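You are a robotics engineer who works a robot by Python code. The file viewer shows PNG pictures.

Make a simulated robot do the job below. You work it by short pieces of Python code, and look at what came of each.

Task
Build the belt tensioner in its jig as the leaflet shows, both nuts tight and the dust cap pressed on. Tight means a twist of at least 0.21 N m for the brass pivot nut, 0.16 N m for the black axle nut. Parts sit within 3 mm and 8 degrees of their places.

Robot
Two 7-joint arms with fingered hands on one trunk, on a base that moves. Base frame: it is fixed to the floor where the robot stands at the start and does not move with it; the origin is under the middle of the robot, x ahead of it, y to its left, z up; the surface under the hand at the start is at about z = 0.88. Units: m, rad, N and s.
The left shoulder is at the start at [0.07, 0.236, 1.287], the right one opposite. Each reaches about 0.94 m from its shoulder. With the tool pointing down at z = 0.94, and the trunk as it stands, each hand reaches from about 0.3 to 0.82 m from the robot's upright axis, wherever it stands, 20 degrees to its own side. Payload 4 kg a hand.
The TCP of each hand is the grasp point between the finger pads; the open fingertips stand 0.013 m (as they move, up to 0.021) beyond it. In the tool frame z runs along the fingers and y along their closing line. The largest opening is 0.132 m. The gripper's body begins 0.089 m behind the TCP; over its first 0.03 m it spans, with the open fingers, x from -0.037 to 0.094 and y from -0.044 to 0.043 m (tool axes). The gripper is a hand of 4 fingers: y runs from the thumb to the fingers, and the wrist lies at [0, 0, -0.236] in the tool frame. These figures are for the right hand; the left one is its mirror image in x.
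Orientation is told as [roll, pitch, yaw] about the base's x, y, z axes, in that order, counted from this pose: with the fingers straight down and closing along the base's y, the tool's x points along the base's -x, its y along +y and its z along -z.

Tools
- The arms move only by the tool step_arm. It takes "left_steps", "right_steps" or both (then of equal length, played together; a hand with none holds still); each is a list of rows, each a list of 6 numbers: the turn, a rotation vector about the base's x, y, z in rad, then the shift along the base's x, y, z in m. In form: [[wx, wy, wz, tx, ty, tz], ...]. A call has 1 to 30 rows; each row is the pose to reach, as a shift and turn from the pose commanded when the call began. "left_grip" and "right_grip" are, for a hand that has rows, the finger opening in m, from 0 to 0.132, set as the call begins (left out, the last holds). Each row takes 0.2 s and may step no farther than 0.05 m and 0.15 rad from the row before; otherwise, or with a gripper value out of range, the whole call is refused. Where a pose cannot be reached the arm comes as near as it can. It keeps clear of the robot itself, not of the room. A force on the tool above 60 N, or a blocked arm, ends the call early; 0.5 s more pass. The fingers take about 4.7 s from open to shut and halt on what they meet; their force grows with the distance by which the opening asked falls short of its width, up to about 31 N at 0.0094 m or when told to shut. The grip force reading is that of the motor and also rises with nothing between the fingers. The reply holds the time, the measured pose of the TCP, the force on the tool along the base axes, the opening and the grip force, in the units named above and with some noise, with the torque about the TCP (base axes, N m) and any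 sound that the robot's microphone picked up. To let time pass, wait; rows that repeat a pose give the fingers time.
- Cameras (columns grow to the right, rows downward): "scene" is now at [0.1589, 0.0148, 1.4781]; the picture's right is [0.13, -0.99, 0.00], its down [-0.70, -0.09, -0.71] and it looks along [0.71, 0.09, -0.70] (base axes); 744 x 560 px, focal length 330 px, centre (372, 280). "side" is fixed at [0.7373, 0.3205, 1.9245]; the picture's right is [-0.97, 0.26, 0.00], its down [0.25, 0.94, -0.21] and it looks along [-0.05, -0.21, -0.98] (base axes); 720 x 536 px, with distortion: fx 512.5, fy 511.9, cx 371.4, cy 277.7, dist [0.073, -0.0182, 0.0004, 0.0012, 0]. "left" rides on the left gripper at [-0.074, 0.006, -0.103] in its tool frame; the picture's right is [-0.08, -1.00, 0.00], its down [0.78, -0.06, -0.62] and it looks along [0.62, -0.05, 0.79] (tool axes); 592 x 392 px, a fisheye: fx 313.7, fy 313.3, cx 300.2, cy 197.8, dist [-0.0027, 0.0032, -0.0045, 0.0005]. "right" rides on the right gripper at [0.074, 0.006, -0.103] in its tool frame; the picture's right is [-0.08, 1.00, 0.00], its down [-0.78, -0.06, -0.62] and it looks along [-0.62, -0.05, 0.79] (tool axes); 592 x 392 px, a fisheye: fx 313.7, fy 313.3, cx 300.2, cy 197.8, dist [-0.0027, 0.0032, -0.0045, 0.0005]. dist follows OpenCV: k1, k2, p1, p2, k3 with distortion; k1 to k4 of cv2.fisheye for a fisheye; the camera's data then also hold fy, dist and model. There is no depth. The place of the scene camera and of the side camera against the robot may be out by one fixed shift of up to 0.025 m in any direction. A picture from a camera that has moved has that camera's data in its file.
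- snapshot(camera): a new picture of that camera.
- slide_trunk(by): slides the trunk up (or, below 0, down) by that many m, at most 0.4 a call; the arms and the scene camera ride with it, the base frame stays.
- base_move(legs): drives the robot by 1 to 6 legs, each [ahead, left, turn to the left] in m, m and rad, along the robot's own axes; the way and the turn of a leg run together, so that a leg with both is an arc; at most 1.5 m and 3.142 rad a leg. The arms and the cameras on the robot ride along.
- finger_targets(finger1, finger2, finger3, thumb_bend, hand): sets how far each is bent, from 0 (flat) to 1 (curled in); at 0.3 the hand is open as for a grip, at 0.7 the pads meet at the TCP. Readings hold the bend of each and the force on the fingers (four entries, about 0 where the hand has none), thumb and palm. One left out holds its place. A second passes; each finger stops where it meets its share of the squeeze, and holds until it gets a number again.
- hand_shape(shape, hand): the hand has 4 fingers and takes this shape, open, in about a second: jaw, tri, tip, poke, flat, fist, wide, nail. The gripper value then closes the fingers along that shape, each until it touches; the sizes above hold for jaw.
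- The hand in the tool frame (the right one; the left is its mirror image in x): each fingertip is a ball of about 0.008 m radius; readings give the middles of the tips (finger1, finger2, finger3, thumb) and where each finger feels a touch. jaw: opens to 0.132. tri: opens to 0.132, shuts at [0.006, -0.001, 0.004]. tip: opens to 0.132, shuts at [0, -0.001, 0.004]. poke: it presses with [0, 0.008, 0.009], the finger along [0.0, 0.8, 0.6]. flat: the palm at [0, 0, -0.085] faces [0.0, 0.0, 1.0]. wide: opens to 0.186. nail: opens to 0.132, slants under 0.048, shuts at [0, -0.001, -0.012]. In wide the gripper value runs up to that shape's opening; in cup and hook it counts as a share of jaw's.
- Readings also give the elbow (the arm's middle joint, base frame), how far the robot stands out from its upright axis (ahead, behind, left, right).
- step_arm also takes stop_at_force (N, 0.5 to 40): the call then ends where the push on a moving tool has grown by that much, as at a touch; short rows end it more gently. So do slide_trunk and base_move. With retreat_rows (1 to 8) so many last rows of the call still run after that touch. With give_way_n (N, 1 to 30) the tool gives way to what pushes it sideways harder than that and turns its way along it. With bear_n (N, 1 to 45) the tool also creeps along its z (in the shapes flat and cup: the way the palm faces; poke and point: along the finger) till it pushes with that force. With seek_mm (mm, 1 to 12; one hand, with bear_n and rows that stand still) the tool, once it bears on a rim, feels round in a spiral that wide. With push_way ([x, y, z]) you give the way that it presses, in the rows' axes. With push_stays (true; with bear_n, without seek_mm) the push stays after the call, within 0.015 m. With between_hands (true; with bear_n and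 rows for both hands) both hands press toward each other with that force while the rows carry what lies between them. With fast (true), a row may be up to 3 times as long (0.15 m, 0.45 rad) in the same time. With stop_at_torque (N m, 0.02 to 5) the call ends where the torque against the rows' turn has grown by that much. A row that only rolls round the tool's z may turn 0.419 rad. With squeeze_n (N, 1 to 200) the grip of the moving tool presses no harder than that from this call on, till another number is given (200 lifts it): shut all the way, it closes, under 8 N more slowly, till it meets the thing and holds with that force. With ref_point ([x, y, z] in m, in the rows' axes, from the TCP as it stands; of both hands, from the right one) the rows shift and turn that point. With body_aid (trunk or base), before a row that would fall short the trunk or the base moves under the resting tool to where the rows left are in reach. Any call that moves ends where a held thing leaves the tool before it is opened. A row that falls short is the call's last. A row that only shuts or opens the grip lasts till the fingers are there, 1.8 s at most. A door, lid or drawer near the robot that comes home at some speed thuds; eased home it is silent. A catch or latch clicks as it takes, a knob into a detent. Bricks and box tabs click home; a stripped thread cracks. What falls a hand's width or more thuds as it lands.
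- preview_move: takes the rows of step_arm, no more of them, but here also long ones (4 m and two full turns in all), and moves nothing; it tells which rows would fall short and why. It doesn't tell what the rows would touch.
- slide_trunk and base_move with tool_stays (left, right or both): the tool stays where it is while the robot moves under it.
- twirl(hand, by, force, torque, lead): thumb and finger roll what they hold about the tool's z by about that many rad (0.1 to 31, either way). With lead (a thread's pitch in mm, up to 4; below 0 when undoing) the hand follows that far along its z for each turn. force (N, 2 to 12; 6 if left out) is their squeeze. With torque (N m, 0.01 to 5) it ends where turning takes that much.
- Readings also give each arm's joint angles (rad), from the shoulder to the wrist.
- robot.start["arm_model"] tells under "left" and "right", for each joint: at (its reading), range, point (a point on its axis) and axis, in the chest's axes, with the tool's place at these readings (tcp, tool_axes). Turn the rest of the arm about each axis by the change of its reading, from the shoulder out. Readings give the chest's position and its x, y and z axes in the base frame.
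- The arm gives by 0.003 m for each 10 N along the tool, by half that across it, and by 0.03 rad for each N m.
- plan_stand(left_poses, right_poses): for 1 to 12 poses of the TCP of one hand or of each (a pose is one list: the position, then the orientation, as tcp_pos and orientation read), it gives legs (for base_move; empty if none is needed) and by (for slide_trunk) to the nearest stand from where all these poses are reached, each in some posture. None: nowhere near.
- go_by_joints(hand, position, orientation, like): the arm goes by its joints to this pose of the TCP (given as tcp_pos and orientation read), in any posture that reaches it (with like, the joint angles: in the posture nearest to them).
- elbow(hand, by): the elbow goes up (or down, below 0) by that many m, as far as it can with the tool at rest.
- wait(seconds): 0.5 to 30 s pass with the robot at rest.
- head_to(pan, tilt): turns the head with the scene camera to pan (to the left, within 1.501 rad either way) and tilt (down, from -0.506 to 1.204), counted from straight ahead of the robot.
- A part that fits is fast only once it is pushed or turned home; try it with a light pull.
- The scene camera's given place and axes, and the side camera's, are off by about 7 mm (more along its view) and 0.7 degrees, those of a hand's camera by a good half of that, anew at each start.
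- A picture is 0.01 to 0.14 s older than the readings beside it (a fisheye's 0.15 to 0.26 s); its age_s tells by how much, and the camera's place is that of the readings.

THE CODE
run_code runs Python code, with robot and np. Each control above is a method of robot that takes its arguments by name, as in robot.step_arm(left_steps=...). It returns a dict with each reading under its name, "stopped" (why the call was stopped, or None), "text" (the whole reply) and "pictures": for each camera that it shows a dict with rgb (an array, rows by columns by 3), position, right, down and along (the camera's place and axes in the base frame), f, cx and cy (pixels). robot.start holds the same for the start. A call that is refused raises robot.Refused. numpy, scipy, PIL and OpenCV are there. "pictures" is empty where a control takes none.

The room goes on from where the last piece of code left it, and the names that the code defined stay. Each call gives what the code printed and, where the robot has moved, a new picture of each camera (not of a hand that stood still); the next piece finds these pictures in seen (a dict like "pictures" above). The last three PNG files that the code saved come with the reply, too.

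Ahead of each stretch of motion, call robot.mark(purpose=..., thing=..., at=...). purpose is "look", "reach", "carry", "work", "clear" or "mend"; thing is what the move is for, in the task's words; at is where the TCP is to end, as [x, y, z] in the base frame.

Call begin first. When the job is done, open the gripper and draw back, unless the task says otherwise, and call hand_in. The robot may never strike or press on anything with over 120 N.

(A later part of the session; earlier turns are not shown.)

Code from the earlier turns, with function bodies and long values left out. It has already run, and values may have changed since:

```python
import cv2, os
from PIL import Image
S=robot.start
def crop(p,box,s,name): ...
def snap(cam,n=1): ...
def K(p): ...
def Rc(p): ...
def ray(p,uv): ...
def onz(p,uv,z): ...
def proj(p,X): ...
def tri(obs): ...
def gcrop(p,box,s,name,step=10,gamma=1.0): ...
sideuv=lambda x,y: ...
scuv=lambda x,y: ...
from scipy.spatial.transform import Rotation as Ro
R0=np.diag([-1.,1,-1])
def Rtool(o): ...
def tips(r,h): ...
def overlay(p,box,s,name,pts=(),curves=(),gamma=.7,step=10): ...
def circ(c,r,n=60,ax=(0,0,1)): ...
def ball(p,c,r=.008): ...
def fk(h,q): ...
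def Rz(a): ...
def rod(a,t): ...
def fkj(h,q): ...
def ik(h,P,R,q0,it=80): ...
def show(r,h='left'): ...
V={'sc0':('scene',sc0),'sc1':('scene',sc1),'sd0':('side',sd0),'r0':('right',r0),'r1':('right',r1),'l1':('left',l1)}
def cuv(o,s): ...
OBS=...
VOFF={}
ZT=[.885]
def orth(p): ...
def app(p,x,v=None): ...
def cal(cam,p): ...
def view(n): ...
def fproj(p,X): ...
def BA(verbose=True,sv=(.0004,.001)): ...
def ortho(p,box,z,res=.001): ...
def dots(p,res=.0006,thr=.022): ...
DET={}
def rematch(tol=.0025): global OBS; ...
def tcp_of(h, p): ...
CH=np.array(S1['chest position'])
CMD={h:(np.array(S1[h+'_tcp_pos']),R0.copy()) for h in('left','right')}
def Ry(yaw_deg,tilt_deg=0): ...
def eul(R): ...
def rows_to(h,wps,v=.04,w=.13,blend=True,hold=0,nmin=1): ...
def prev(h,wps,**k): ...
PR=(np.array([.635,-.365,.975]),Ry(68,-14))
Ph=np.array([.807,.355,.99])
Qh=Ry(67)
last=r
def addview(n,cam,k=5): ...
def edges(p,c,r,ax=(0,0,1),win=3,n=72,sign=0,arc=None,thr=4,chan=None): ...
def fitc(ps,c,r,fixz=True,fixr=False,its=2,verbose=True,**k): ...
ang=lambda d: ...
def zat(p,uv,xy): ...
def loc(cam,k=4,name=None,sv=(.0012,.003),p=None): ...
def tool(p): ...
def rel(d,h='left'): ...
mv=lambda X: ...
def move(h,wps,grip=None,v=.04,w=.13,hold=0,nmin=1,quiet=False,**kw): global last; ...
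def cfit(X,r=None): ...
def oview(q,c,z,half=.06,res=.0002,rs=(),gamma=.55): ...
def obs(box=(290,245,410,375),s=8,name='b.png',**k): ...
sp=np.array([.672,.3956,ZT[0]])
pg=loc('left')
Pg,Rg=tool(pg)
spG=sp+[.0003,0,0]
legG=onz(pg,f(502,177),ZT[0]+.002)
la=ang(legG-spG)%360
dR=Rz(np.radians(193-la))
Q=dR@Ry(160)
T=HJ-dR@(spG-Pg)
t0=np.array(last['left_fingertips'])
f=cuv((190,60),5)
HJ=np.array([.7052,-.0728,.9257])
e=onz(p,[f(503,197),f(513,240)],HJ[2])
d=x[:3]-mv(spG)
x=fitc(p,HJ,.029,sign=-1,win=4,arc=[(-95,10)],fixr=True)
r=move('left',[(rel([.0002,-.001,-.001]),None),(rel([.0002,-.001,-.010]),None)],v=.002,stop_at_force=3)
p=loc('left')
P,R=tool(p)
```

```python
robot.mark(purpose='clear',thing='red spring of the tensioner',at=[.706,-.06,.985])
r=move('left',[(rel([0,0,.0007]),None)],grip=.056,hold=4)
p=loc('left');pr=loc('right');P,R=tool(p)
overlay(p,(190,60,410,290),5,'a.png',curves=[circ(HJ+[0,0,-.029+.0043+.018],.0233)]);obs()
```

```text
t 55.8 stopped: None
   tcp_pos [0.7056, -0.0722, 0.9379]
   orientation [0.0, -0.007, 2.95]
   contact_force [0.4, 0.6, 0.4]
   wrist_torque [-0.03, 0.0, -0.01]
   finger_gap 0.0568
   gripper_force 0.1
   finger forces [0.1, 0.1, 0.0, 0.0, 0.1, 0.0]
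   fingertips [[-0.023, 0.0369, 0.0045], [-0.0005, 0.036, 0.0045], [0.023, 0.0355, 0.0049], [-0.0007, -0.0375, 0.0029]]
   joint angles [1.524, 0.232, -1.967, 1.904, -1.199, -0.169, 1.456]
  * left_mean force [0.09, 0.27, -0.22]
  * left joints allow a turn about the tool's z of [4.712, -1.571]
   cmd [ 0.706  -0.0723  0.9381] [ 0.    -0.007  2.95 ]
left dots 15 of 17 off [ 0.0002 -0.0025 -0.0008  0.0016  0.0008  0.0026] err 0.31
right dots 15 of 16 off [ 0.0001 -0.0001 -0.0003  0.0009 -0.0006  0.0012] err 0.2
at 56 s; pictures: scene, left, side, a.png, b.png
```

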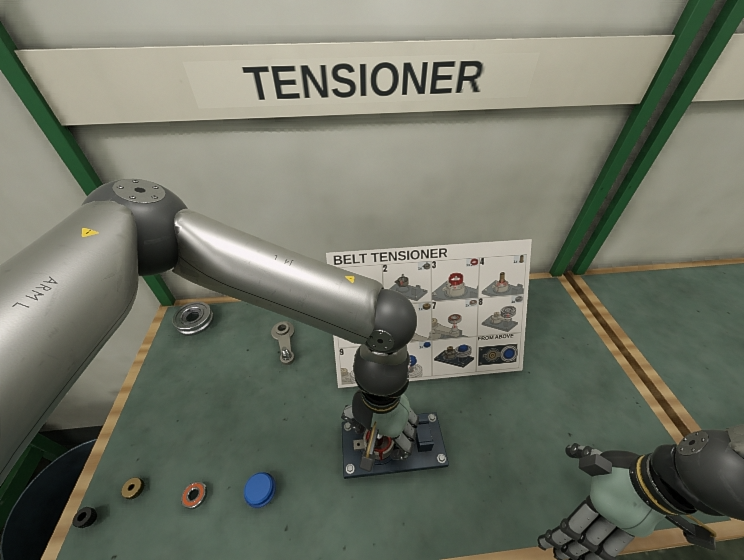

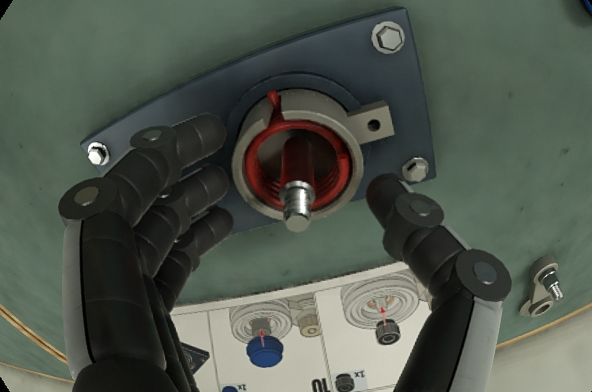

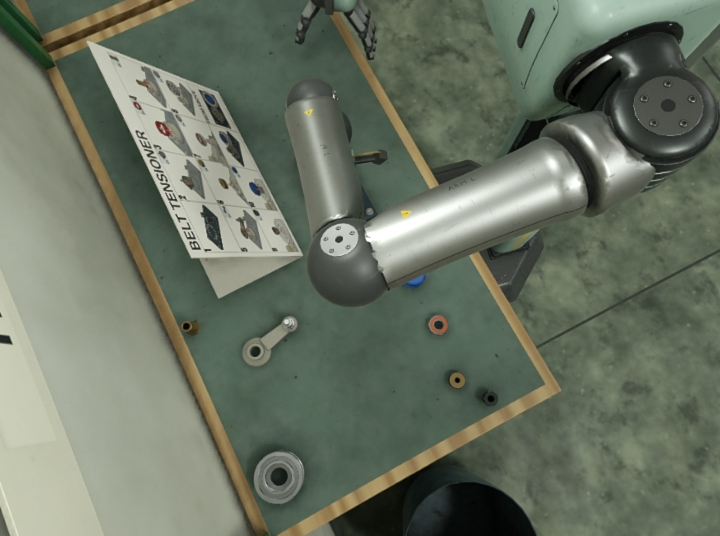

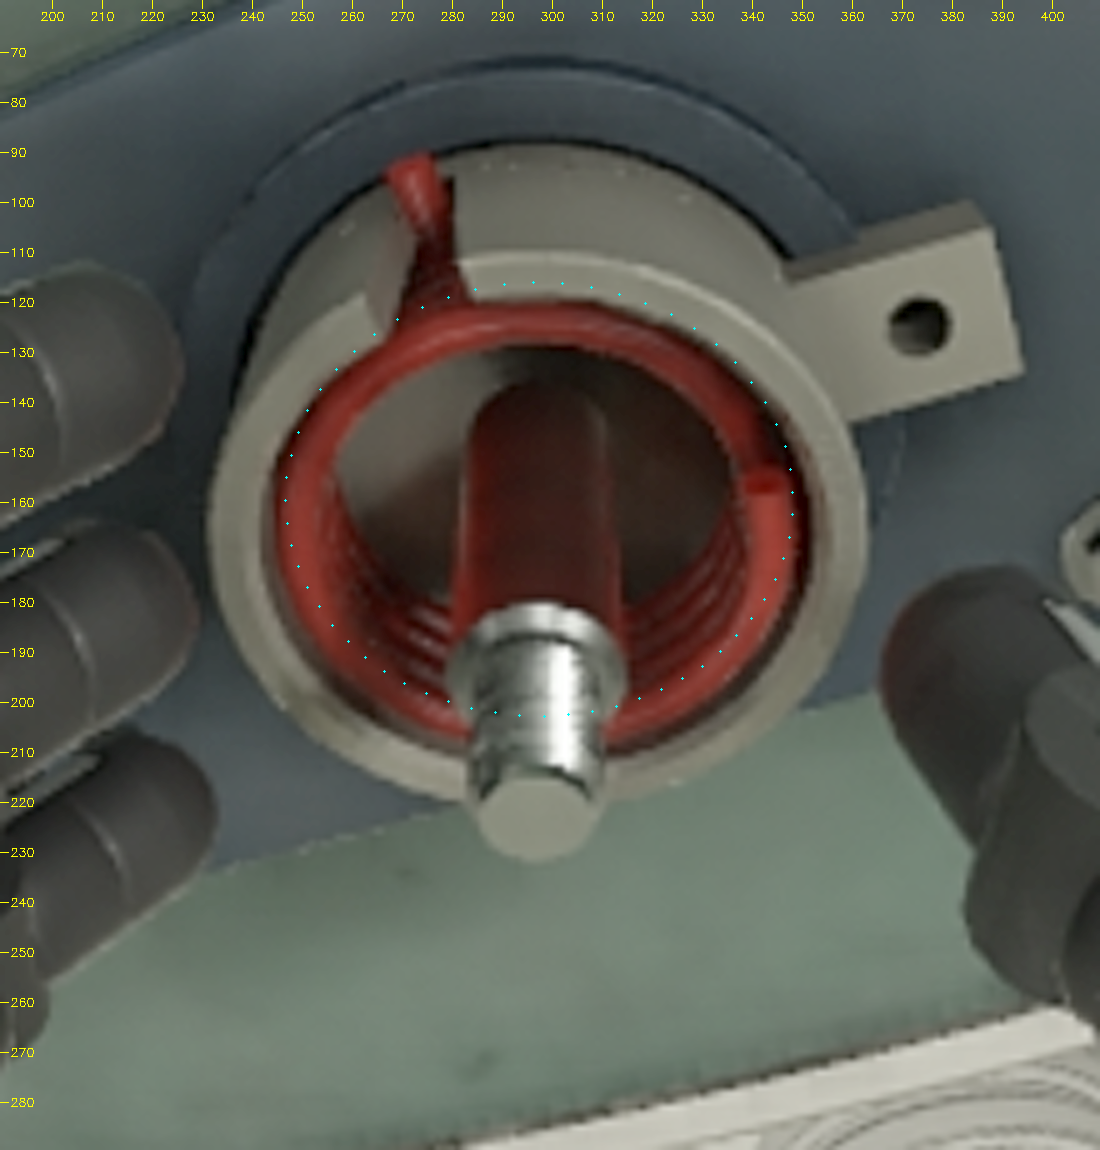

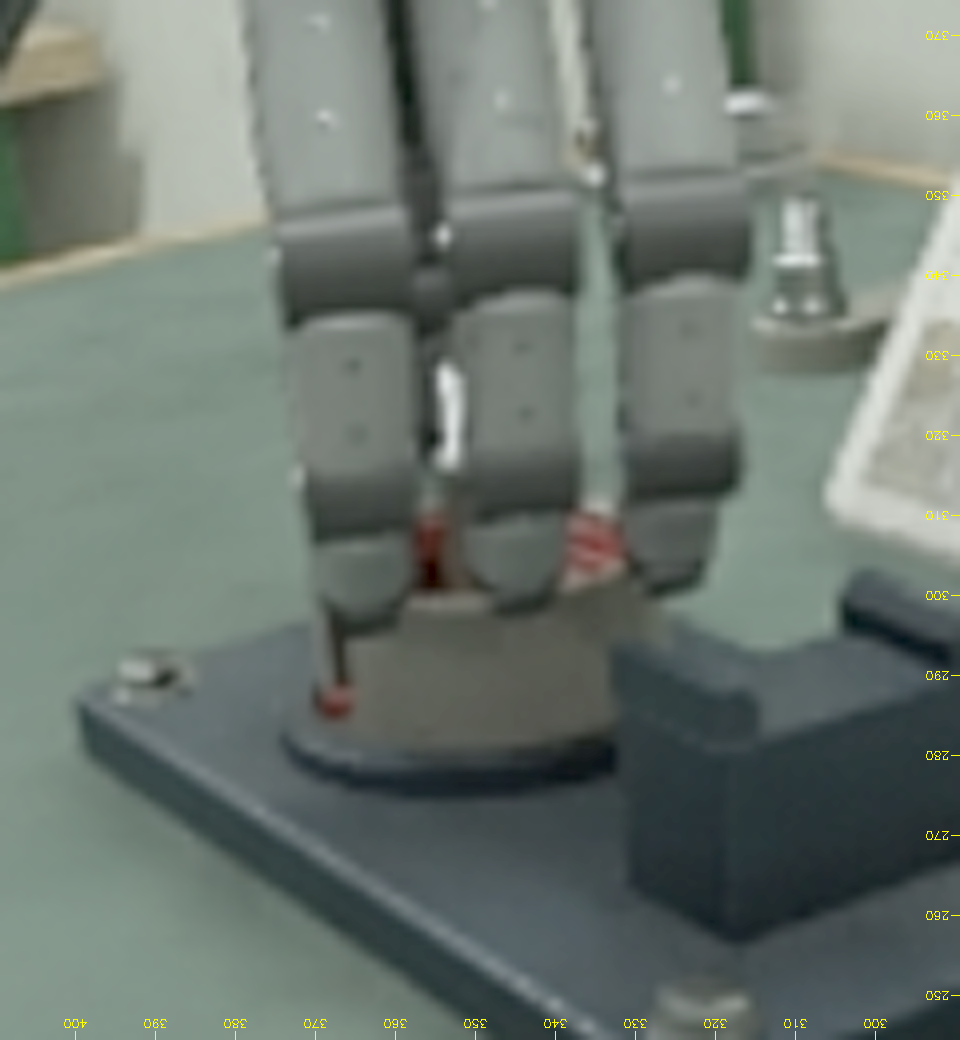

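```python
f=cuv((190,60),5)
x=fitc(p,HJ,.029,sign=-1,win=4,fixr=True,fixz=False)
cd=(p['position']-x[:3])[:2];cd/=np.linalg.norm(cd)
print('floor',zat(p,f(540,382),x[:2]+.0066*cd)[2]-x[2],'leg',zat(p,f(408,165),x[:2]+np.linalg.norm((legG-spG)[:2])*np.array([np.cos(3.368),np.sin(3.368)]))[2]-x[2],'studtop',zat(p,f(540,818),x)[2]-x[2],'shoulder',zat(p,f(537,672),x)[2]-x[2])
print('shoulder dia',np.linalg.norm(np.diff(onz(p,[f(447,672),f(628,672)],x[2]+.019),axis=0)),'thread',np.linalg.norm(np.diff(onz(p,[f(468,770),f(608,770)],x[2]+.029),axis=0)))
LF={}
for n,a,b,c in [('BL',(302,255.5),(395.5,263.5),(338.5,387.5)),('TL',(191.5,257.5),(391.7,140),(326.5,252)),('RL',(218.5,298),(385.3,221),None),('TR',(88,42),None,(532.7,239))]:
    LF[n],e=tri([(view(v),u) for v,u in zip(('sd0','sc0','sc1'),(a,b,c)) if u]);print(n,LF[n],e)
def onplane(p,uv,P,R,ax,val):
    d=R.T@ray(p,uv)[0];o=R.T@(p['position']-P);return o+d*(val-o[ax])/d[ax]
print([onplane(p,u,P,R,0,v) for u,v in (((86,197),-.034),((153,135),-.032),((484,271),-.012),((421,205),-.01))])
bu=tri([(view(o[0]),o[2]) for o in OBS if o[1]=='bush']+[(view('l2'),(569,254))]);print(bu);bu=bu[0]
def multi(c,half,vs,curves,name,n=3,size=500):
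    ims=[]
    for q in vs:
        q=view(q) if isinstance(q,str) else q
        u=fproj(q,c)[0].astype(int);w=int(half*q['f']/np.linalg.norm(q['position']-c)*1.2);u=np.clip(u,w,np.array(q['rgb'].shape[1::-1])-w)
        ims.append(cv2.resize(overlay(q,(u[0]-w,u[1]-w,u[0]+w,u[1]+w),size/2/w,None,curves=curves),(size,size)))
    while len(ims)%n: ims.append(ims[0]*0)
    Image.fromarray(np.concatenate([np.concatenate(ims[i:i+n],1) for i in range(0,len(ims),n)])).save(name)
multi(bu-[0,0,.02],.035,['sd0','sc0','l2','l4','lg','r0'],[circ(bu,.01,24),circ([*bu[:2],ZT[0]],.0135,24)],'a.png')
```

```text
circle [ 0.7048 -0.0728  0.9271  0.029 ] n 62 med px 0.23
floor -0.02183510063944971 leg -0.017069774422904915 studtop 0.03292626882634142 shoulder 0.015890522019621822
shoulder dia 0.013839153590427781 thread 0.01007243829723123
BL [0.8142 0.0285 0.8857] [np.float64(0.0004065625435552799), np.float64(0.00022593587197122686), np.float64(0.00025316132651714753)]
TL [0.9605 0.0618 1.1483] [np.float64(0.0002886678756057707), np.float64(0.0007889903164221471), np.float64(0.0006304902320656697)]
RL [0.9989 0.0724 0.889 ] [np.float64(0.00026859124796629473), np.float64(0.0002685912479662619)]
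TR [ 1.0525 -0.3479  1.1477] [np.float64(0.0012808011911791695), np.float64(0.0012808011911790954)]
[array([-0.034 ,  0.0509, -0.0529]), array([-0.032 ,  0.0468, -0.0178]), array([-0.012 , -0.0576, -0.0517]), array([-0.01  , -0.0463, -0.0185])]
(array([1.062 , 0.1184, 0.9231]), [np.float64(0.0008813020843952025), np.float64(0.0009064077905990044), np.float64(0.00020547365389506908)])
at 56 s; pictures: a.png
```

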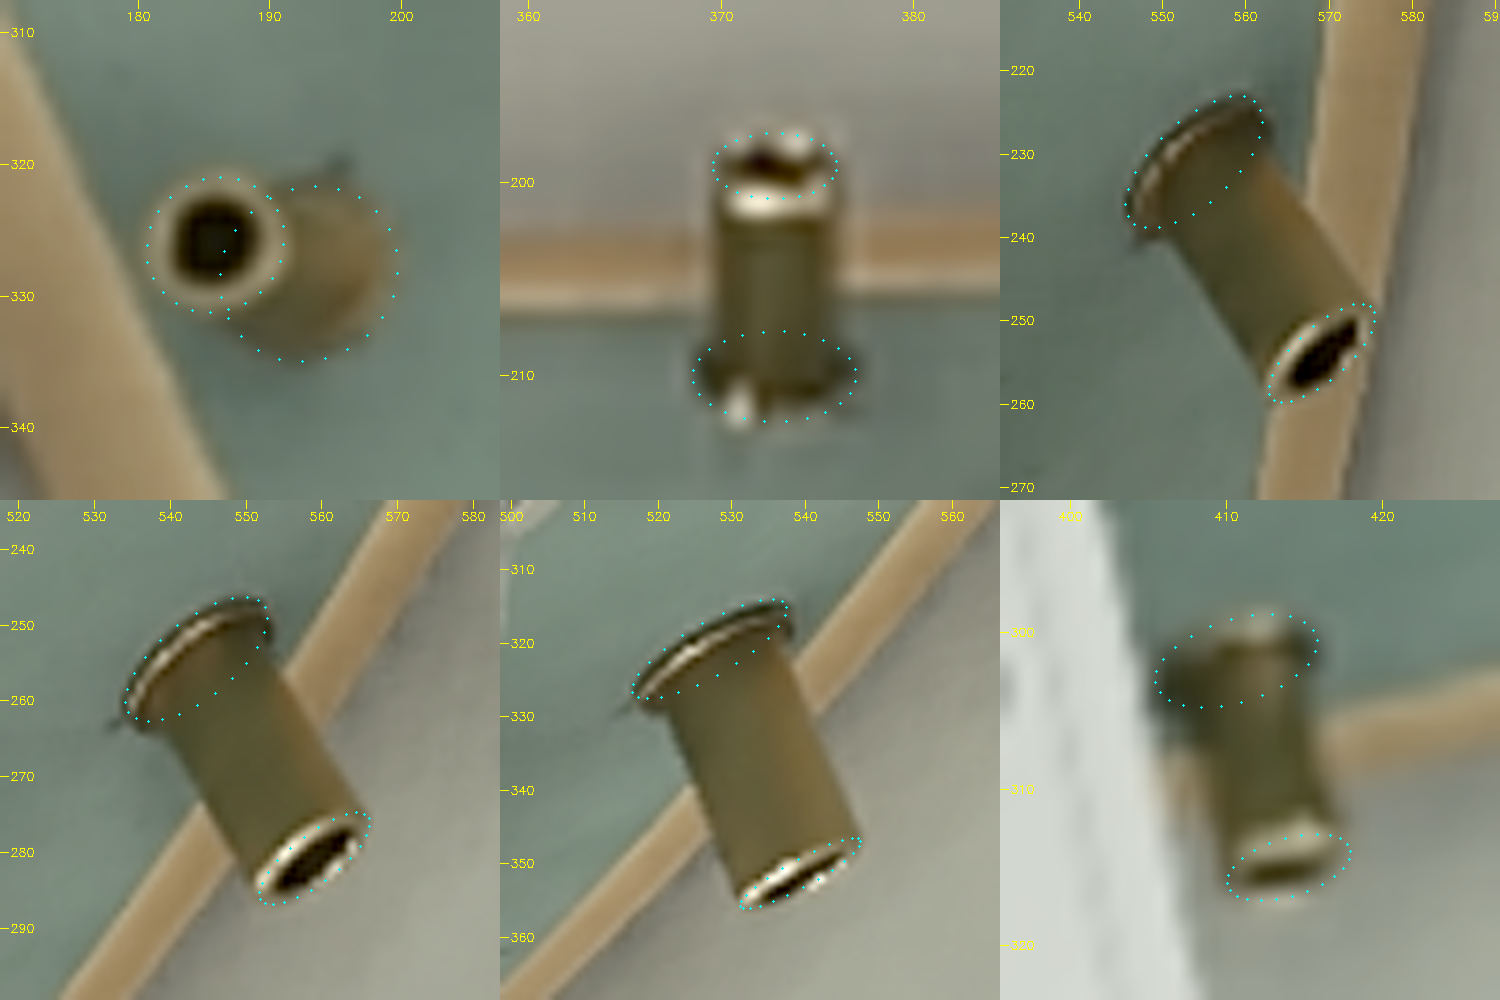

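```python
def intool(p,P,R):
    q=dict(p);q['position']=R.T@(p['position']-P);q['right'],q['down'],q['along']=Rc(p)@R;return q
bx=tri([(intool(view('sc0'),np.array(S['left_tcp_pos']),R0),(26,248)),(intool(view('sc1'),Ph,Qh),(187,324)),(intool(view('sd0'),Ph,Qh),(338,389))]);print(bx)
HS=[((x,.051,-.053),.012) for x in(-.023,0,.023)]+[((x,.04,-.017),.01) for x in(-.023,0,.023)]+[((0,-.058,-.052),.013),((0,-.042,-.018),.01),((-.08,.006,-.11),.02),((-.06,.003,-.14),.012),(tuple(bx[0]),.022),((0,-.035,-.125),.025)]+[((x,y,-.115),.025) for x in(-.015,.015) for y in(-.02,.02)]+[((0,0,-.18),.038),((0,0,-.236),.05)]
HP=np.array([h[0] for h in HS]);HR=np.array([h[1] for h in HS])
vv=(LF['TR']-LF['TL']);s=np.linspace(0,1,40)[:,None]
e_=np.r_[LF['BL']+s*(LF['TL']-LF['BL']),LF['RL']+s*(LF['TL']-LF['RL'])];LP=np.concatenate([e_+vv*t for t in np.linspace(0,1,50)])
from scipy.spatial import cKDTree
KD=cKDTree(LP)
def clear(P,R,C=CH):
    q,e,m,pts=ik('left',P-C,R,[1.5,.4,-2.1,.9,-1.2,.2,np.clip(-.4+((np.arctan2(-R[1,0],-R[0,0])+.6)%6.283-.6)-2.2,-2.9,2.9)],50);pts=pts+C
    dh=(KD.query(P+HP@R.T)[0]-HR);fa=pts[3]+s*(pts[5]-pts[3]);return q,e,m,dh.min(),dh.argmin(),KD.query(fa)[0].min()-.048
def lean(yaw,t,d): return Ro.from_rotvec(np.radians(t)*np.array([-np.sin(np.radians(d)),np.cos(np.radians(d)),0])).as_matrix()@Ry(yaw)
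for yaw,t,d in [(0,12,180),(-12,12,168),(-12,14,150),(145,12,145),(130,15,130),(115,20,125),(160,12,160),(160,14,140),(270,11,150),(290,14,140),(305,14,145)]:
    q,e,m,dh,i,df=clear(np.array([1.062,.1184,.919]),lean(yaw,t,d));print(yaw,t,d,q.round(2),round(e,3),round(m,2),'hand',round(dh,3),i,'arm',round(df,3))
```

```text
(array([ 0.0534, -0.008 , -0.1174]), [np.float64(0.013754354911878826), np.float64(0.021622353149832192), np.float64(0.011889041062104465)])
0 12 180 [ 1.42  0.11 -2.19  0.48 -0.91  0.36 -2.53] 0.0 0.38 hand 0.022 10 arm 0.019
-12 12 168 [ 1.45  0.14 -2.27  0.55 -0.82  0.43 -2.65] 0.0 0.29 hand 0.032 11 arm 0.029
-12 14 150 [ 1.46  0.2  -2.25  0.61 -0.75  0.46 -2.64] 0.0 0.31 hand 0.036 11 arm 0.045
145 12 145 [ 1.38  0.09 -2.24  0.34 -0.86  0.58 -0.03] 0.0 0.3 hand 0.02 0 arm 0.041
130 15 130 [ 1.38  0.13 -2.22  0.34 -0.81  0.64 -0.3 ] 0.0 0.31 hand 0.026 1 arm 0.057
115 20 125 [ 1.36  0.2  -2.01  0.38 -0.85  0.55 -0.69] 0.0 0.35 hand 0.024 2 arm 0.075
160 12 160 [ 1.38  0.1  -2.08  0.35 -0.95  0.39  0.12] 0.0 0.32 hand 0.016 0 arm 0.032
160 14 140 [ 1.38  0.13 -2.11  0.36 -0.9   0.5   0.14] 0.0 0.32 hand 0.019 0 arm 0.049
270 11 150 [ 1.38  0.06 -2.3   0.31 -0.86  0.6   2.18] 0.0 0.27 hand 0.04 12 arm 0.036
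290 14 140 [ 1.36  0.11 -2.09  0.31 -0.92  0.51  2.38] 0.0 0.28 hand 0.025 6 arm 0.048
305 14 145 [ 1.35  0.11 -1.97  0.28 -0.98  0.4   2.55] 0.0 0.25 hand 0.015 6 arm 0.044
at 56 s; pictures: none, as the robot has not moved
```

```python
def mirror(q):
    q=dict(q)
    for k in('position','right','down','along'): q[k]=np.array(q[k])*[-1,1,1]
    return q
ob=[(intool(view('sc0'),np.array(S['left_tcp_pos']),R0),(26,248)),(mirror(intool(view('sd0'),np.array(S['right_tcp_pos']),R0)),(447,19)),(mirror(intool(view('sc1'),*PR)),(596,463)),(intool(view('sd0'),Ph,Qh),(338,389))]
bx=tri(ob);print(bx);HP[10]=bx[0];HR[10]=.025
for yaw,t,d in [(-12,13,160),(-20,14,155),(-25,15,152),(-28,16,150),(132,16,132)]:
  for z in (.919,.96):
    q,e,m,dh,i,df=clear(np.array([1.062,.1184,z]),lean(yaw,t,d));print(yaw,t,d,q.round(2),round(e,3),round(m,2),'hand',round(dh,3),i,'arm',round(df,3))
pc=loc('scene')
overlay(pc,(520,420,744,560),5,'a.png',curves=[ball(pc,PR[0]+PR[1]@(h*[-1,1,1]),r_) for h,r_ in zip(HP[8:],HR[8:])]);
```

```text
(array([ 0.0457, -0.001 , -0.1264]), [np.float64(0.001816165820809453), np.float64(0.00149258706587838), np.float64(0.0017674525797367706), np.float64(0.0030523278601398895)])
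-12 13 160 [ 1.46  0.18 -2.26  0.6  -0.79  0.42 -2.65] 0.0 0.31 hand 0.033 11 arm 0.036
-12 13 160 [ 1.55  0.23 -2.22  0.73 -0.85  0.39 -2.63] 0.0 0.34 hand 0.039 11 arm 0.052
-20 14 155 [ 1.48  0.2  -2.31  0.66 -0.71  0.44 -2.72] 0.0 0.25 hand 0.029 6 arm 0.042
-20 14 155 [ 1.58  0.25 -2.29  0.78 -0.77  0.42 -2.71] 0.0 0.28 hand 0.036 6 arm 0.055
-25 15 152 [ 1.5   0.22 -2.35  0.71 -0.65  0.45 -2.76] 0.0 0.22 hand 0.025 6 arm 0.045
-25 15 152 [ 1.59  0.27 -2.33  0.82 -0.71  0.43 -2.75] 0.0 0.24 hand 0.031 6 arm 0.058
-28 16 150 [ 1.51  0.24 -2.36  0.75 -0.61  0.44 -2.78] 0.0 0.2 hand 0.022 6 arm 0.049
-28 16 150 [ 1.61  0.28 -2.35  0.86 -0.66  0.43 -2.77] 0.0 0.22 hand 0.029 6 arm 0.059
132 16 132 [ 1.37  0.15 -2.1   0.36 -0.87  0.54 -0.35] 0.0 0.33 hand 0.026 1 arm 0.059
132 16 132 [ 1.43  0.23 -1.88  0.47 -1.03  0.37 -0.47] 0.0 0.43 hand 0.031 1 arm 0.075
scene dots 50 of 68 off [ 0.0001 -0.0002  0.      0.      0.0003  0.0001] err 0.21
at 56 s; pictures: a.png
```

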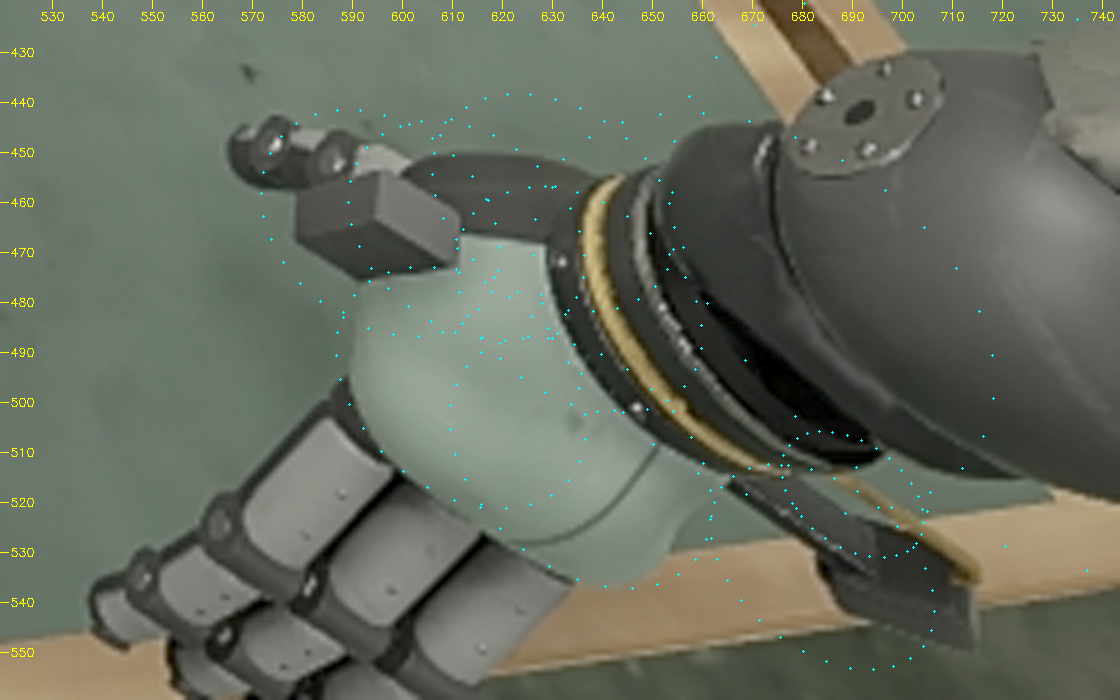

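```python
QB=lean(-18,14,163)
W=[([.712,-.03,.992],Ry(160)),([.79,.15,1.0],Ry(95)),([.93,.215,.995],lean(25,8,170)),([1.04,.175,.975],QB),([1.062,.1184,.955],QB)]
def pathclear(wps,start=None,**k):
    sv=CMD['left']
    if start is not None: CMD['left']=start
    rows,_=rows_to('left',wps,**k);P0,Q0=CMD['left'];CMD['left']=sv
    for r_ in rows:
        P=P0+r_[3:];R=Ro.from_rotvec(r_[:3]).as_matrix()@Q0;q,e,m,dh,i,df=clear(P,R);print(P,round(e,3),round(m,2),'hand',round(dh,3),i,'arm',round(df,3))
pathclear(W,(np.array([.706,-.07,.985]),Ry(169)),w=.14)
prev('left',[([.706,-.07,.985],Ry(169))]+W+[([1.062,.1184,.918],QB)],v=.06,w=.2)
```

```text
[ 0.7087 -0.0522  0.9881] 0.0 0.32 hand 0.138 7 arm 0.225
[ 0.7156 -0.0216  0.9924] 0.0 0.31 hand 0.124 7 arm 0.215
[0.7253 0.0006 0.9934] 0.0 0.3 hand 0.11 7 arm 0.203
[0.7349 0.0228 0.9943] 0.0 0.29 hand 0.099 7 arm 0.192
[0.7445 0.045  0.9953] 0.0 0.28 hand 0.092 7 arm 0.182
[0.7541 0.0672 0.9963] 0.0 0.28 hand 0.089 7 arm 0.174
[0.7638 0.0894 0.9973] 0.0 0.27 hand 0.091 7 arm 0.168
[0.7734 0.1117 0.9983] 0.0 0.26 hand 0.096 6 arm 0.164
[0.783  0.1339 0.9993] 0.0 0.25 hand 0.101 6 arm 0.163
[0.7944 0.152  0.9998] 0.0 0.25 hand 0.105 6 arm 0.161
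[0.8103 0.1594 0.9993] 0.0 0.25 hand 0.098 6 arm 0.154
[0.8263 0.1668 0.9987] 0.0 0.25 hand 0.094 6 arm 0.148
[0.8422 0.1742 0.9981] 0.0 0.26 hand 0.091 6 arm 0.143
[0.8582 0.1817 0.9976] 0.0 0.27 hand 0.09 6 arm 0.14
[0.8741 0.1891 0.997 ] 0.0 0.27 hand 0.09 6 arm 0.137
[0.8901 0.1965 0.9964] 0.0 0.28 hand 0.089 6 arm 0.137
[0.906  0.2039 0.9959] 0.0 0.29 hand 0.088 6 arm 0.137
[0.922  0.2113 0.9953] 0.0 0.31 hand 0.088 6 arm 0.139
[0.9401 0.2113 0.9932] 0.0 0.33 hand 0.082 6 arm 0.135
[0.9605 0.2039 0.9895] 0.0 0.37 hand 0.071 6 arm 0.123
[0.9809 0.1965 0.9857] 0.0 0.42 hand 0.061 6 arm 0.113
[1.0013 0.1891 0.982 ] 0.0 0.46 hand 0.055 6 arm 0.105
[1.0216 0.1817 0.9783] 0.0 0.36 hand 0.052 6 arm 0.099
[1.0414 0.1715 0.9738] 0.0 0.29 hand 0.049 6 arm 0.092
[1.0551 0.1361 0.9613] 0.0 0.31 hand 0.034 6 arm 0.06
[1.062  0.1184 0.955 ] 0.0 0.3 hand 0.033 11 arm 0.046
20 every row is in reach
left fingertips at the last pose, as now bent (base frame): [[1.095, 0.145, 0.919], [1.073, 0.152, 0.914], [1.052, 0.159, 0.908], [1.05, 0.082, 0.916]]
at 56 s; pictures: scene, side
```

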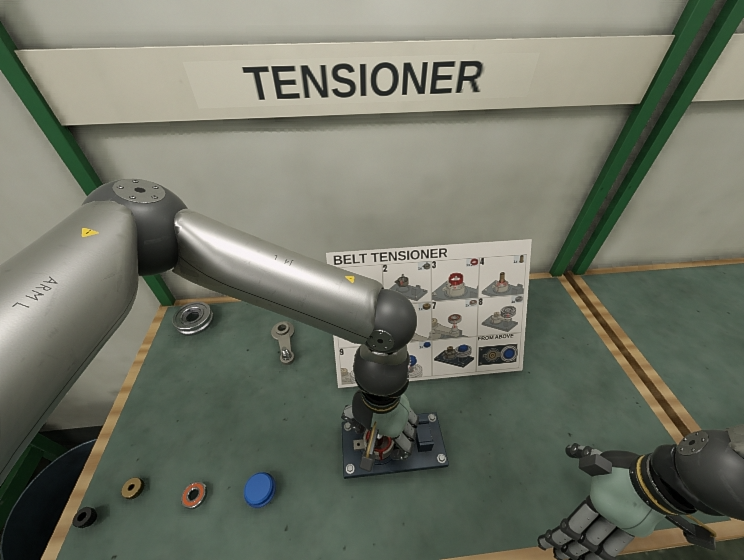

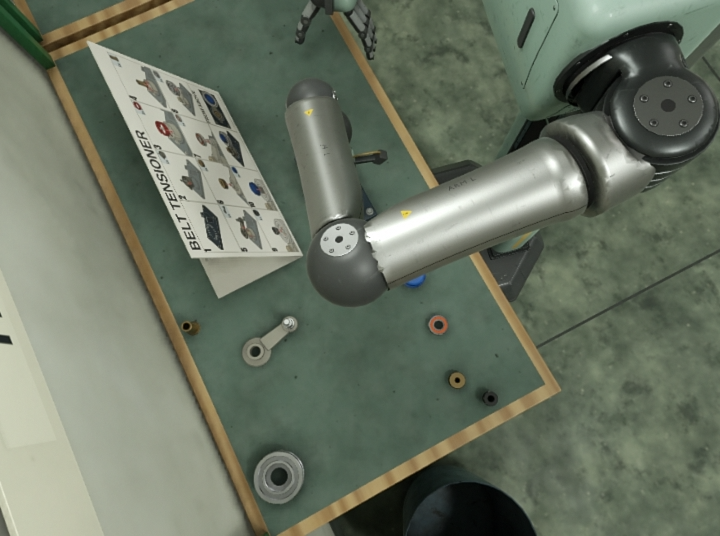

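```python
V['l8']=('left',p['raw']);VOFF['l8']=np.array([0.0002,-0.0025,-0.0008,0.0016,0.0008,0.0026])
r=move('left',[([.706,-.07,.985],Ry(169))],v=.025,quiet=True)
robot.mark(purpose='reach',thing='brass bush of the tensioner',at=[1.062,.1184,.918])
r=robot.hand_shape(shape='tip',hand='left');print(r['left_fingertips'])
r=move('left',W,grip=.04,w=.14,hold=2)
print(r['left_elbow'],r['chest position'])
p=loc('left',name='l9');P,R=tool(p);print(P,eul(R))
overlay(p,(200,50,420,270),5,'a.png',curves=[circ(bu,.01,40),circ([*bu[:2],ZT[0]],.0135,40)]+[ball(p,P+R@t) for t in r['left_fingertips']]);
```

```text
[[-0.0235, 0.0956, -0.0059], [0.0003, 0.0729, 0.0054], [0.023, 0.0961, -0.0073], [0.0001, -0.0708, 0.0056]]
t 63.6 stopped: None
   tcp_pos [1.0481, 0.1239, 0.9551]
   orientation [0.01, -0.251, -0.18]
   contact_force [-38.1, 5.5, 1.5]
   wrist_torque [0.05, -1.03, 4.39]
   finger_gap 0.0396
   gripper_force 0.1
   finger forces [35.7, 0.1, 0.1, 0.0, 0.0, 0.0]
   fingertips [[-0.0237, 0.1071, -0.0169], [0.0004, 0.0284, 0.0054], [0.0239, 0.1015, -0.01], [-0.0004, -0.0292, 0.0042]]
   joint angles [1.578, 0.276, -2.246, 0.869, -0.81, 0.278, -2.538]
  * left_mean force [-38.48, 4.55, 0.8]
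  * left_touch [[-0.0273, 0.1162, -0.0177], None, None, None]
  * left joints allow a turn about the tool's z of [0.524, -6.283]
   cmd [1.062  0.1184 0.955 ] [ 0.0044 -0.2443 -0.3147]
[0.7194, 0.2073, 1.3746] [0.306, -0.1001, 1.389]
left dots 7 of 8 off [ 0.0021  0.0002 -0.0001 -0.0009  0.0007  0.0032] err 0.43
[1.0506 0.1236 0.9552] [ 0.0116 -0.2513 -0.1827]
at 64 s; pictures: scene, right, left, side, a.png
```

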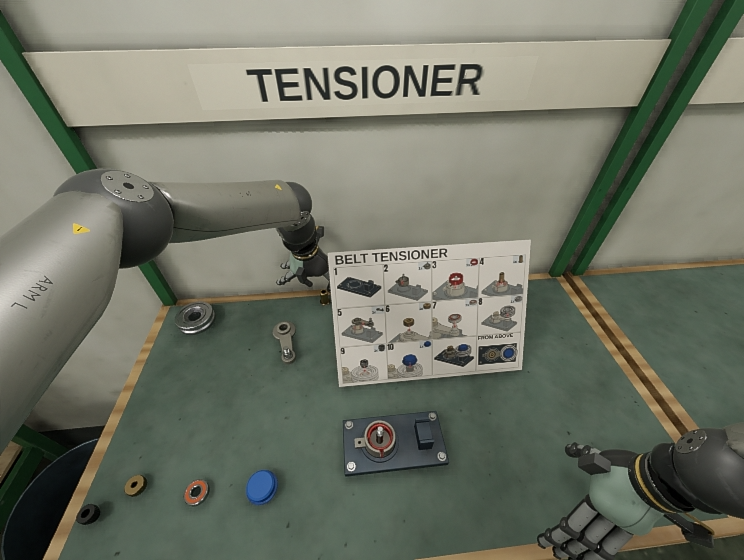

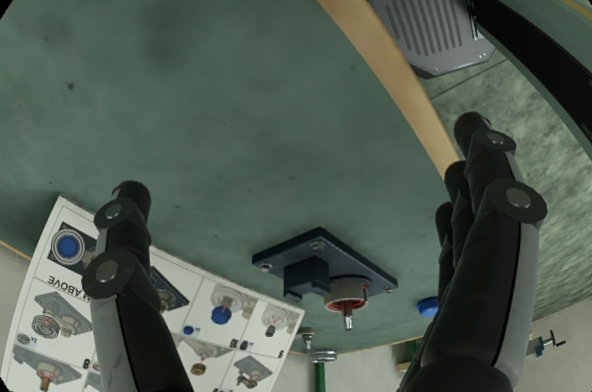

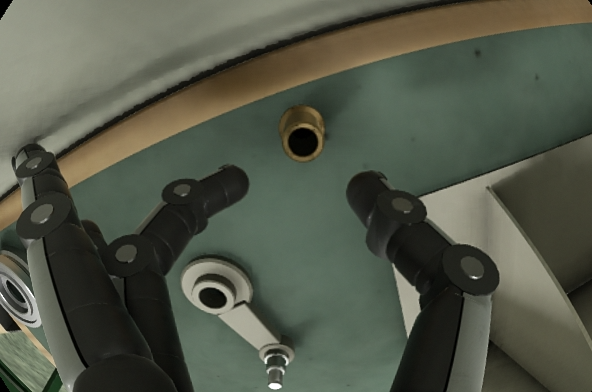

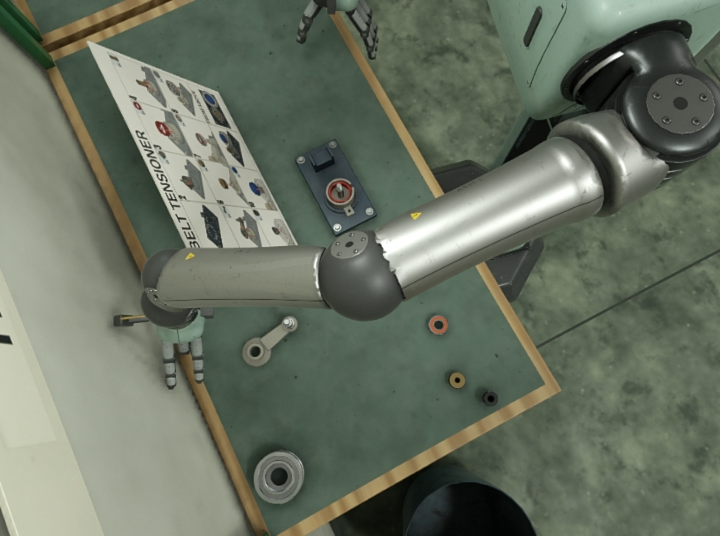

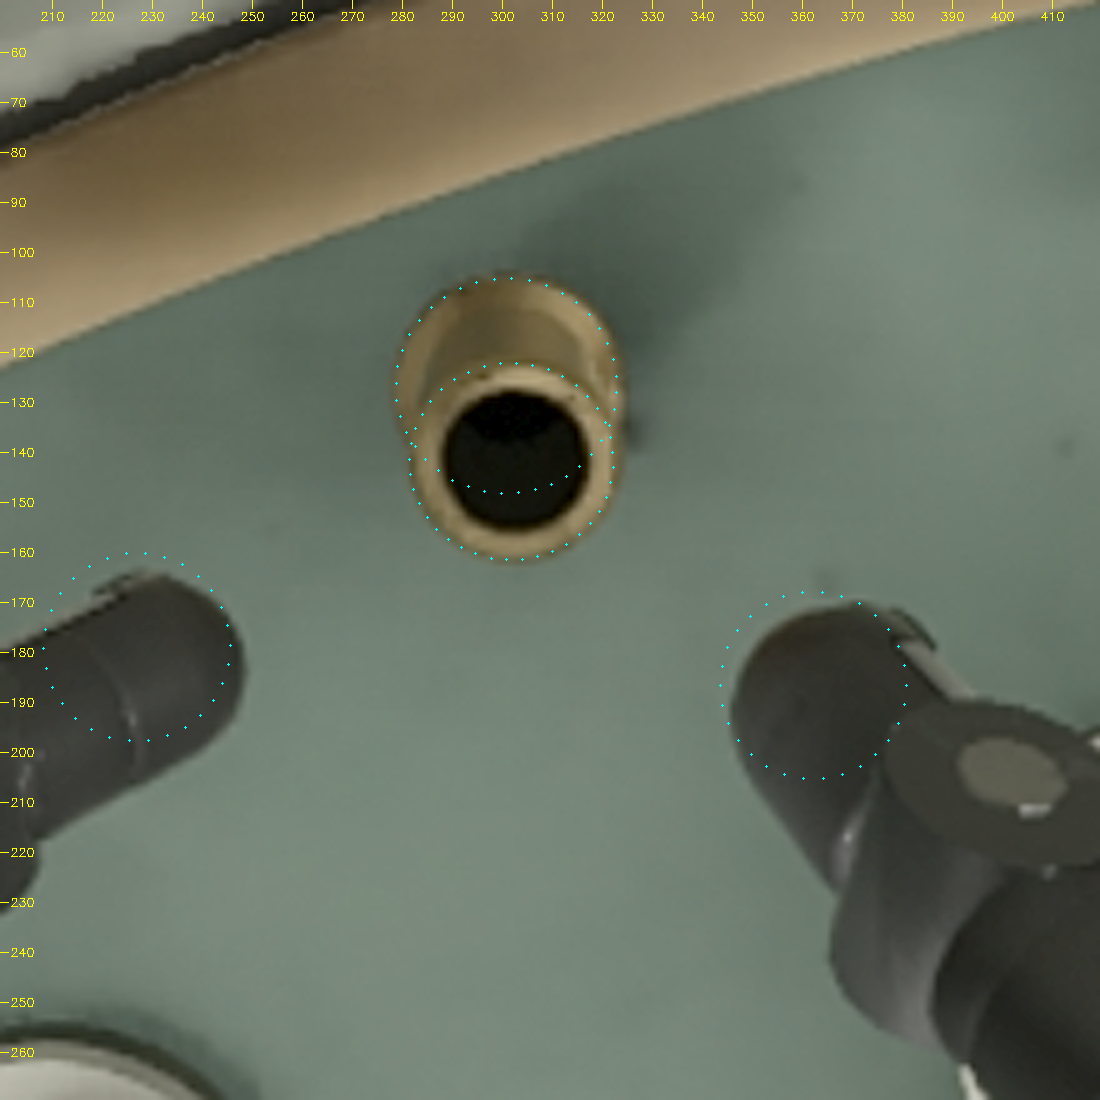

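```python
for d in (V,VOFF,DET): d.pop('l9',None)
UU=np.array([np.cos(np.radians(13)),np.sin(np.radians(13)),0]);VV=np.array([-UU[1],UU[0],0])
c=P+R@r['left_touch'][0];print('touch',c,c@UU,'edge',onz(p,[(300,43),(200,83),(400,15)],ZT[0])@UU,'bush',bu@UU,bu@VV,'leaf',[(LF[k]@UU,LF[k]@VV) for k in('RL','TL')])
UW=min(c@UU,1.118)
base=[((0,.05,-.053),.012),((0,.04,-.017),.01),((0,-.056,-.052),.013),((0,-.04,-.018),.01),((-.08,.006,-.112),.021),((-.06,.003,-.14),.012),((.0457,0,-.1264),.021),((0,-.03,-.12),.025),((0,-.045,-.08),.012)]+[((x,y,-.115),.025) for x in(-.015,.015) for y in(-.01,.02)]+[((0,0,-.18),.038),((0,0,-.236),.048)]
SH={'jaw':base+[((x,.051,-.053),.012) for x in(-.025,.025)]+[((x,.04,-.017),.01) for x in(-.023,.023)],
    'tip':base+[((x,y,z),.011) for x in(-.024,.024) for y,z in((.1,-.009),(.085,-.03),(.063,-.06))]}
def setshape(sh):
    global HP,HR
    HP=np.array([h[0] for h in SH[sh]]);HR=np.array([h[1] for h in SH[sh]])
def hclear(P,R):
    X=P+HP@R.T;a=KD.query(X)[0]-HR;b=UW-X@UU-HR;return a.min(),a.argmin(),b.min(),b.argmin()
def ori(yaw,pit,rol): return Ry(yaw)@Ro.from_rotvec([np.radians(rol),0,0]).as_matrix()@Ro.from_rotvec([0,np.radians(pit),0]).as_matrix()
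Pb=np.array([1.062,.1184,.919]);SHO=CH+[.0663,.2344,0]
for sh in SH:
    setshape(sh);out=[]
    for yaw in range(-30,300,5):
        best=None
        for pit in range(-34,35,2):
            for rol in range(-8,4,2):
                R_=ori(yaw,pit,rol)
                if np.linalg.norm(Pb-.236*R_[:,2]-SHO)>.695: continue
                h=hclear(Pb,R_);sc=min(h[0],h[2])
                if best is None or sc>best[0]: best=(round(sc,4),yaw,pit,rol,np.round(h,3))
        if best: out.append(best)
    print(sh)
    for o in out:
        if o[0]>.009: print('  ',o)
print(-ori(180,0,-8)[:,2])
```

```text
touch [1.093  0.2337 0.9804] 1.1175716934586084 edge [1.1099 1.1095 1.11  ] bush 1.0614004833508153 -0.12348123335679034 leaf [(np.float64(0.9895984632285855), np.float64(-0.15414875928795208)), (np.float64(0.9498175775466453), np.float64(-0.1558778190204173))]
jaw
   (np.float64(0.0119), -30, -34, 0, array([ 0.013,  2.   ,  0.012, 17.   ]))
   (np.float64(0.0134), -25, -34, 2, array([ 0.014,  2.   ,  0.013, 17.   ]))
   (np.float64(0.0159), -20, -34, 2, array([ 0.016,  2.   ,  0.016, 17.   ]))
   (np.float64(0.0185), -15, -34, 2, array([ 0.019,  8.   ,  0.019, 17.   ]))
   (np.float64(0.0157), -10, -30, 2, array([0.016, 7.   , 0.019, 4.   ]))
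   (np.float64(0.014), -5, -28, 2, array([0.014, 7.   , 0.015, 4.   ]))
   (np.float64(0.0117), 0, -28, 2, array([0.012, 7.   , 0.015, 4.   ]))
   (np.float64(0.0115), 60, -16, 2, array([ 0.012, 14.   ,  0.011,  4.   ]))
   (np.float64(0.0103), 65, -18, 2, array([ 0.011, 14.   ,  0.01 ,  2.   ]))
   (np.float64(0.0124), 135, 34, 2, array([ 0.025, 16.   ,  0.012,  2.   ]))
   (np.float64(0.0172), 140, 34, 2, array([0.022, 0.   , 0.017, 2.   ]))
   (np.float64(0.0207), 145, 34, 0, array([0.021, 0.   , 0.021, 2.   ]))
   (np.float64(0.0223), 150, 34, -8, array([ 0.022, 15.   ,  0.023,  2.   ]))
   (np.float64(0.019), 155, 22, -8, array([ 0.019, 15.   ,  0.02 ,  2.   ]))
   (np.float64(0.0182), 160, 18, -8, array([ 0.018, 15.   ,  0.021,  6.   ]))
   (np.float64(0.0184), 165, 16, -8, array([ 0.019, 15.   ,  0.018,  6.   ]))
   (np.float64(0.0195), 170, 16, -8, array([ 0.02 , 15.   ,  0.019,  6.   ]))
   (np.float64(0.0207), 175, 16, -8, array([ 0.021, 15.   ,  0.021,  6.   ]))
   (np.float64(0.0231), 180, 16, -6, array([ 0.024, 15.   ,  0.023,  6.   ]))
   (np.float64(0.0257), 185, 18, -8, array([ 0.026, 15.   ,  0.028,  6.   ]))
   (np.float64(0.0263), 190, 18, -8, array([ 0.026, 10.   ,  0.03 ,  6.   ]))
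   (np.float64(0.0185), 195, 20, -8, array([ 0.018, 14.   ,  0.029, 18.   ]))
   (np.float64(0.0111), 200, 20, -8, array([ 0.011, 14.   ,  0.026, 18.   ]))
tip
   (np.float64(0.0115), 60, -16, 2, array([ 0.012, 14.   ,  0.011,  4.   ]))
   (np.float64(0.0103), 65, -18, 2, array([ 0.011, 14.   ,  0.01 ,  2.   ]))
   (np.float64(0.0138), 175, 14, -8, array([ 0.014, 15.   ,  0.016,  6.   ]))
   (np.float64(0.0208), 180, 16, -8, array([ 0.021, 15.   ,  0.022,  6.   ]))
   (np.float64(0.0254), 185, 18, -8, array([ 0.025, 17.   ,  0.028,  6.   ]))
   (np.float64(0.0263), 190, 18, -8, array([ 0.026, 10.   ,  0.03 ,  6.   ]))
   (np.float64(0.0185), 195, 20, -8, array([ 0.018, 14.   ,  0.022, 18.   ]))
   (np.float64(0.0111), 200, 20, -8, array([ 0.011, 14.   ,  0.014, 18.   ]))
[0.     0.1392 0.9903]
at 64 s; pictures: none, as the robot has not moved
```

```python
setshape('tip')
QB=ori(185,17,-6)
W=[([1.025,.132,.972],ori(-8,-11,0)),([.975,.215,.99],ori(80,0,0)),([.995,.24,.985],ori(155,11,-3)),([1.037,.205,.972],QB),([1.060,.121,.948],QB)]
def pathclear(wps,**k):
    rows,_=rows_to('left',wps,**k);P0,Q0=CMD['left'];q=np.array(last['left_joint angles']);s=np.linspace(0,1,30)[:,None]
    for r_ in rows:
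        P=P0+r_[3:];R=Ro.from_rotvec(r_[:3]).as_matrix()@Q0;q,e,m,pts=ik('left',P-CH,R,q,30);pts=pts+CH
        print(P,round(e,3),round(m,2),np.round(hclear(P,R),3),'arm',round(KD.query(pts[3]+s*(pts[5]-pts[3]))[0].min()-.048,3),'low',((P+HP@R.T)[:,2]-HR).min().round(3))
pathclear(W+[(Pb,QB)],w=.145)
print(len(rows_to('left',W,w=.145)[0]))
prev('left',W+[(Pb,QB)],v=.06,w=.2)
```

```text
[1.0474 0.1238 0.9617] 0.0 0.36 [ 0.029  2.    -0.006 15.   ] arm 0.046 low 0.954
[1.0239 0.1338 0.9724] 0.0 0.47 [0.019 2.    0.012 4.   ] arm 0.05 low 0.965
[1.0192 0.1416 0.9741] 0.0 0.43 [0.025 2.    0.012 4.   ] arm 0.054 low 0.966
[1.0146 0.1493 0.9758] 0.0 0.38 [0.033 2.    0.012 4.   ] arm 0.059 low 0.967
[1.0099 0.157  0.9774] 0.0 0.34 [0.043 2.    0.015 4.   ] arm 0.065 low 0.969
[1.0053 0.1648 0.9791] 0.0 0.31 [0.053 2.    0.018 4.   ] arm 0.071 low 0.971
[1.0006 0.1725 0.9808] 0.0 0.29 [0.06  6.    0.023 4.   ] arm 0.078 low 0.972
[0.9959 0.1802 0.9825] 0.0 0.27 [0.062 6.    0.03  4.   ] arm 0.085 low 0.975
[0.9913 0.188  0.9841] 0.0 0.26 [0.065 6.    0.037 4.   ] arm 0.093 low 0.977
[0.9866 0.1957 0.9858] 0.0 0.25 [0.07  6.    0.046 4.   ] arm 0.101 low 0.98
[0.982  0.2034 0.9875] 0.0 0.24 [0.075 6.    0.056 4.   ] arm 0.11 low 0.983
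[0.9773 0.2112 0.9892] 0.0 0.24 [0.082 6.    0.055 2.   ] arm 0.12 low 0.986
[0.9761 0.2164 0.9897] 0.0 0.24 [0.088 6.    0.052 2.   ] arm 0.128 low 0.987
[0.9783 0.2191 0.9892] 0.0 0.25 [0.094 6.    0.047 2.   ] arm 0.135 low 0.985
[0.9804 0.2218 0.9886] 0.0 0.26 [0.101 6.    0.044 2.   ] arm 0.141 low 0.984
[0.9826 0.2245 0.9881] 0.0 0.27 [0.109 6.    0.042 2.   ] arm 0.147 low 0.983
[0.9848 0.2272 0.9876] 0.0 0.28 [ 0.108 18.     0.041  2.   ] arm 0.153 low 0.982
[0.9869 0.2299 0.987 ] 0.0 0.29 [ 0.097 18.     0.042  2.   ] arm 0.158 low 0.982
[0.9891 0.2326 0.9865] 0.0 0.3 [ 0.084 18.     0.043  2.   ] arm 0.162 low 0.982
[0.9913 0.2354 0.9859] 0.0 0.32 [ 0.073 18.     0.046  2.   ] arm 0.166 low 0.982
[0.9935 0.2381 0.9854] 0.0 0.33 [ 0.065 18.     0.05   2.   ] arm 0.169 low 0.983
[0.9982 0.2373 0.984 ] 0.0 0.35 [ 0.059 18.     0.05   6.   ] arm 0.168 low 0.982
[1.0093 0.2281 0.9806] 0.0 0.37 [ 0.052 18.     0.044  6.   ] arm 0.156 low 0.979
[1.0204 0.2188 0.9771] 0.0 0.39 [ 0.044 15.     0.038  6.   ] arm 0.142 low 0.976
[1.0315 0.2095 0.9737] 0.0 0.41 [ 0.036 15.     0.034  6.   ] arm 0.128 low 0.974
[1.0421 0.1862 0.9666] 0.0 0.43 [ 0.032 15.     0.031  6.   ] arm 0.101 low 0.968
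[1.0523 0.1493 0.9561] 0.0 0.43 [ 0.03  16.     0.029  6.   ] arm 0.064 low 0.957
[1.0606 0.1202 0.9387] 0.0 0.45 [ 0.028 17.     0.027  6.   ] arm 0.035 low 0.94
[1.062  0.1184 0.919 ] 0.0 0.48 [ 0.026 17.     0.027  6.   ] arm 0.031 low 0.92
29
21 left hand would fall short: row 17, 18, 19, 20, 21 (row 17: joint 3, 7 at its end (1 is at the shoulder); short by 0.008 m and 2.566 rad; another posture of the arm reaches the last pose; with body_aid the robot looks for a place from which the rows are in reach)
left fingertips at the last pose, as now bent (base frame): [[1.043, 0.011, 0.94], [1.065, 0.09, 0.918], [1.089, 0.022, 0.946], [1.06, 0.148, 0.913]]
at 64 s; pictures: scene, side
```

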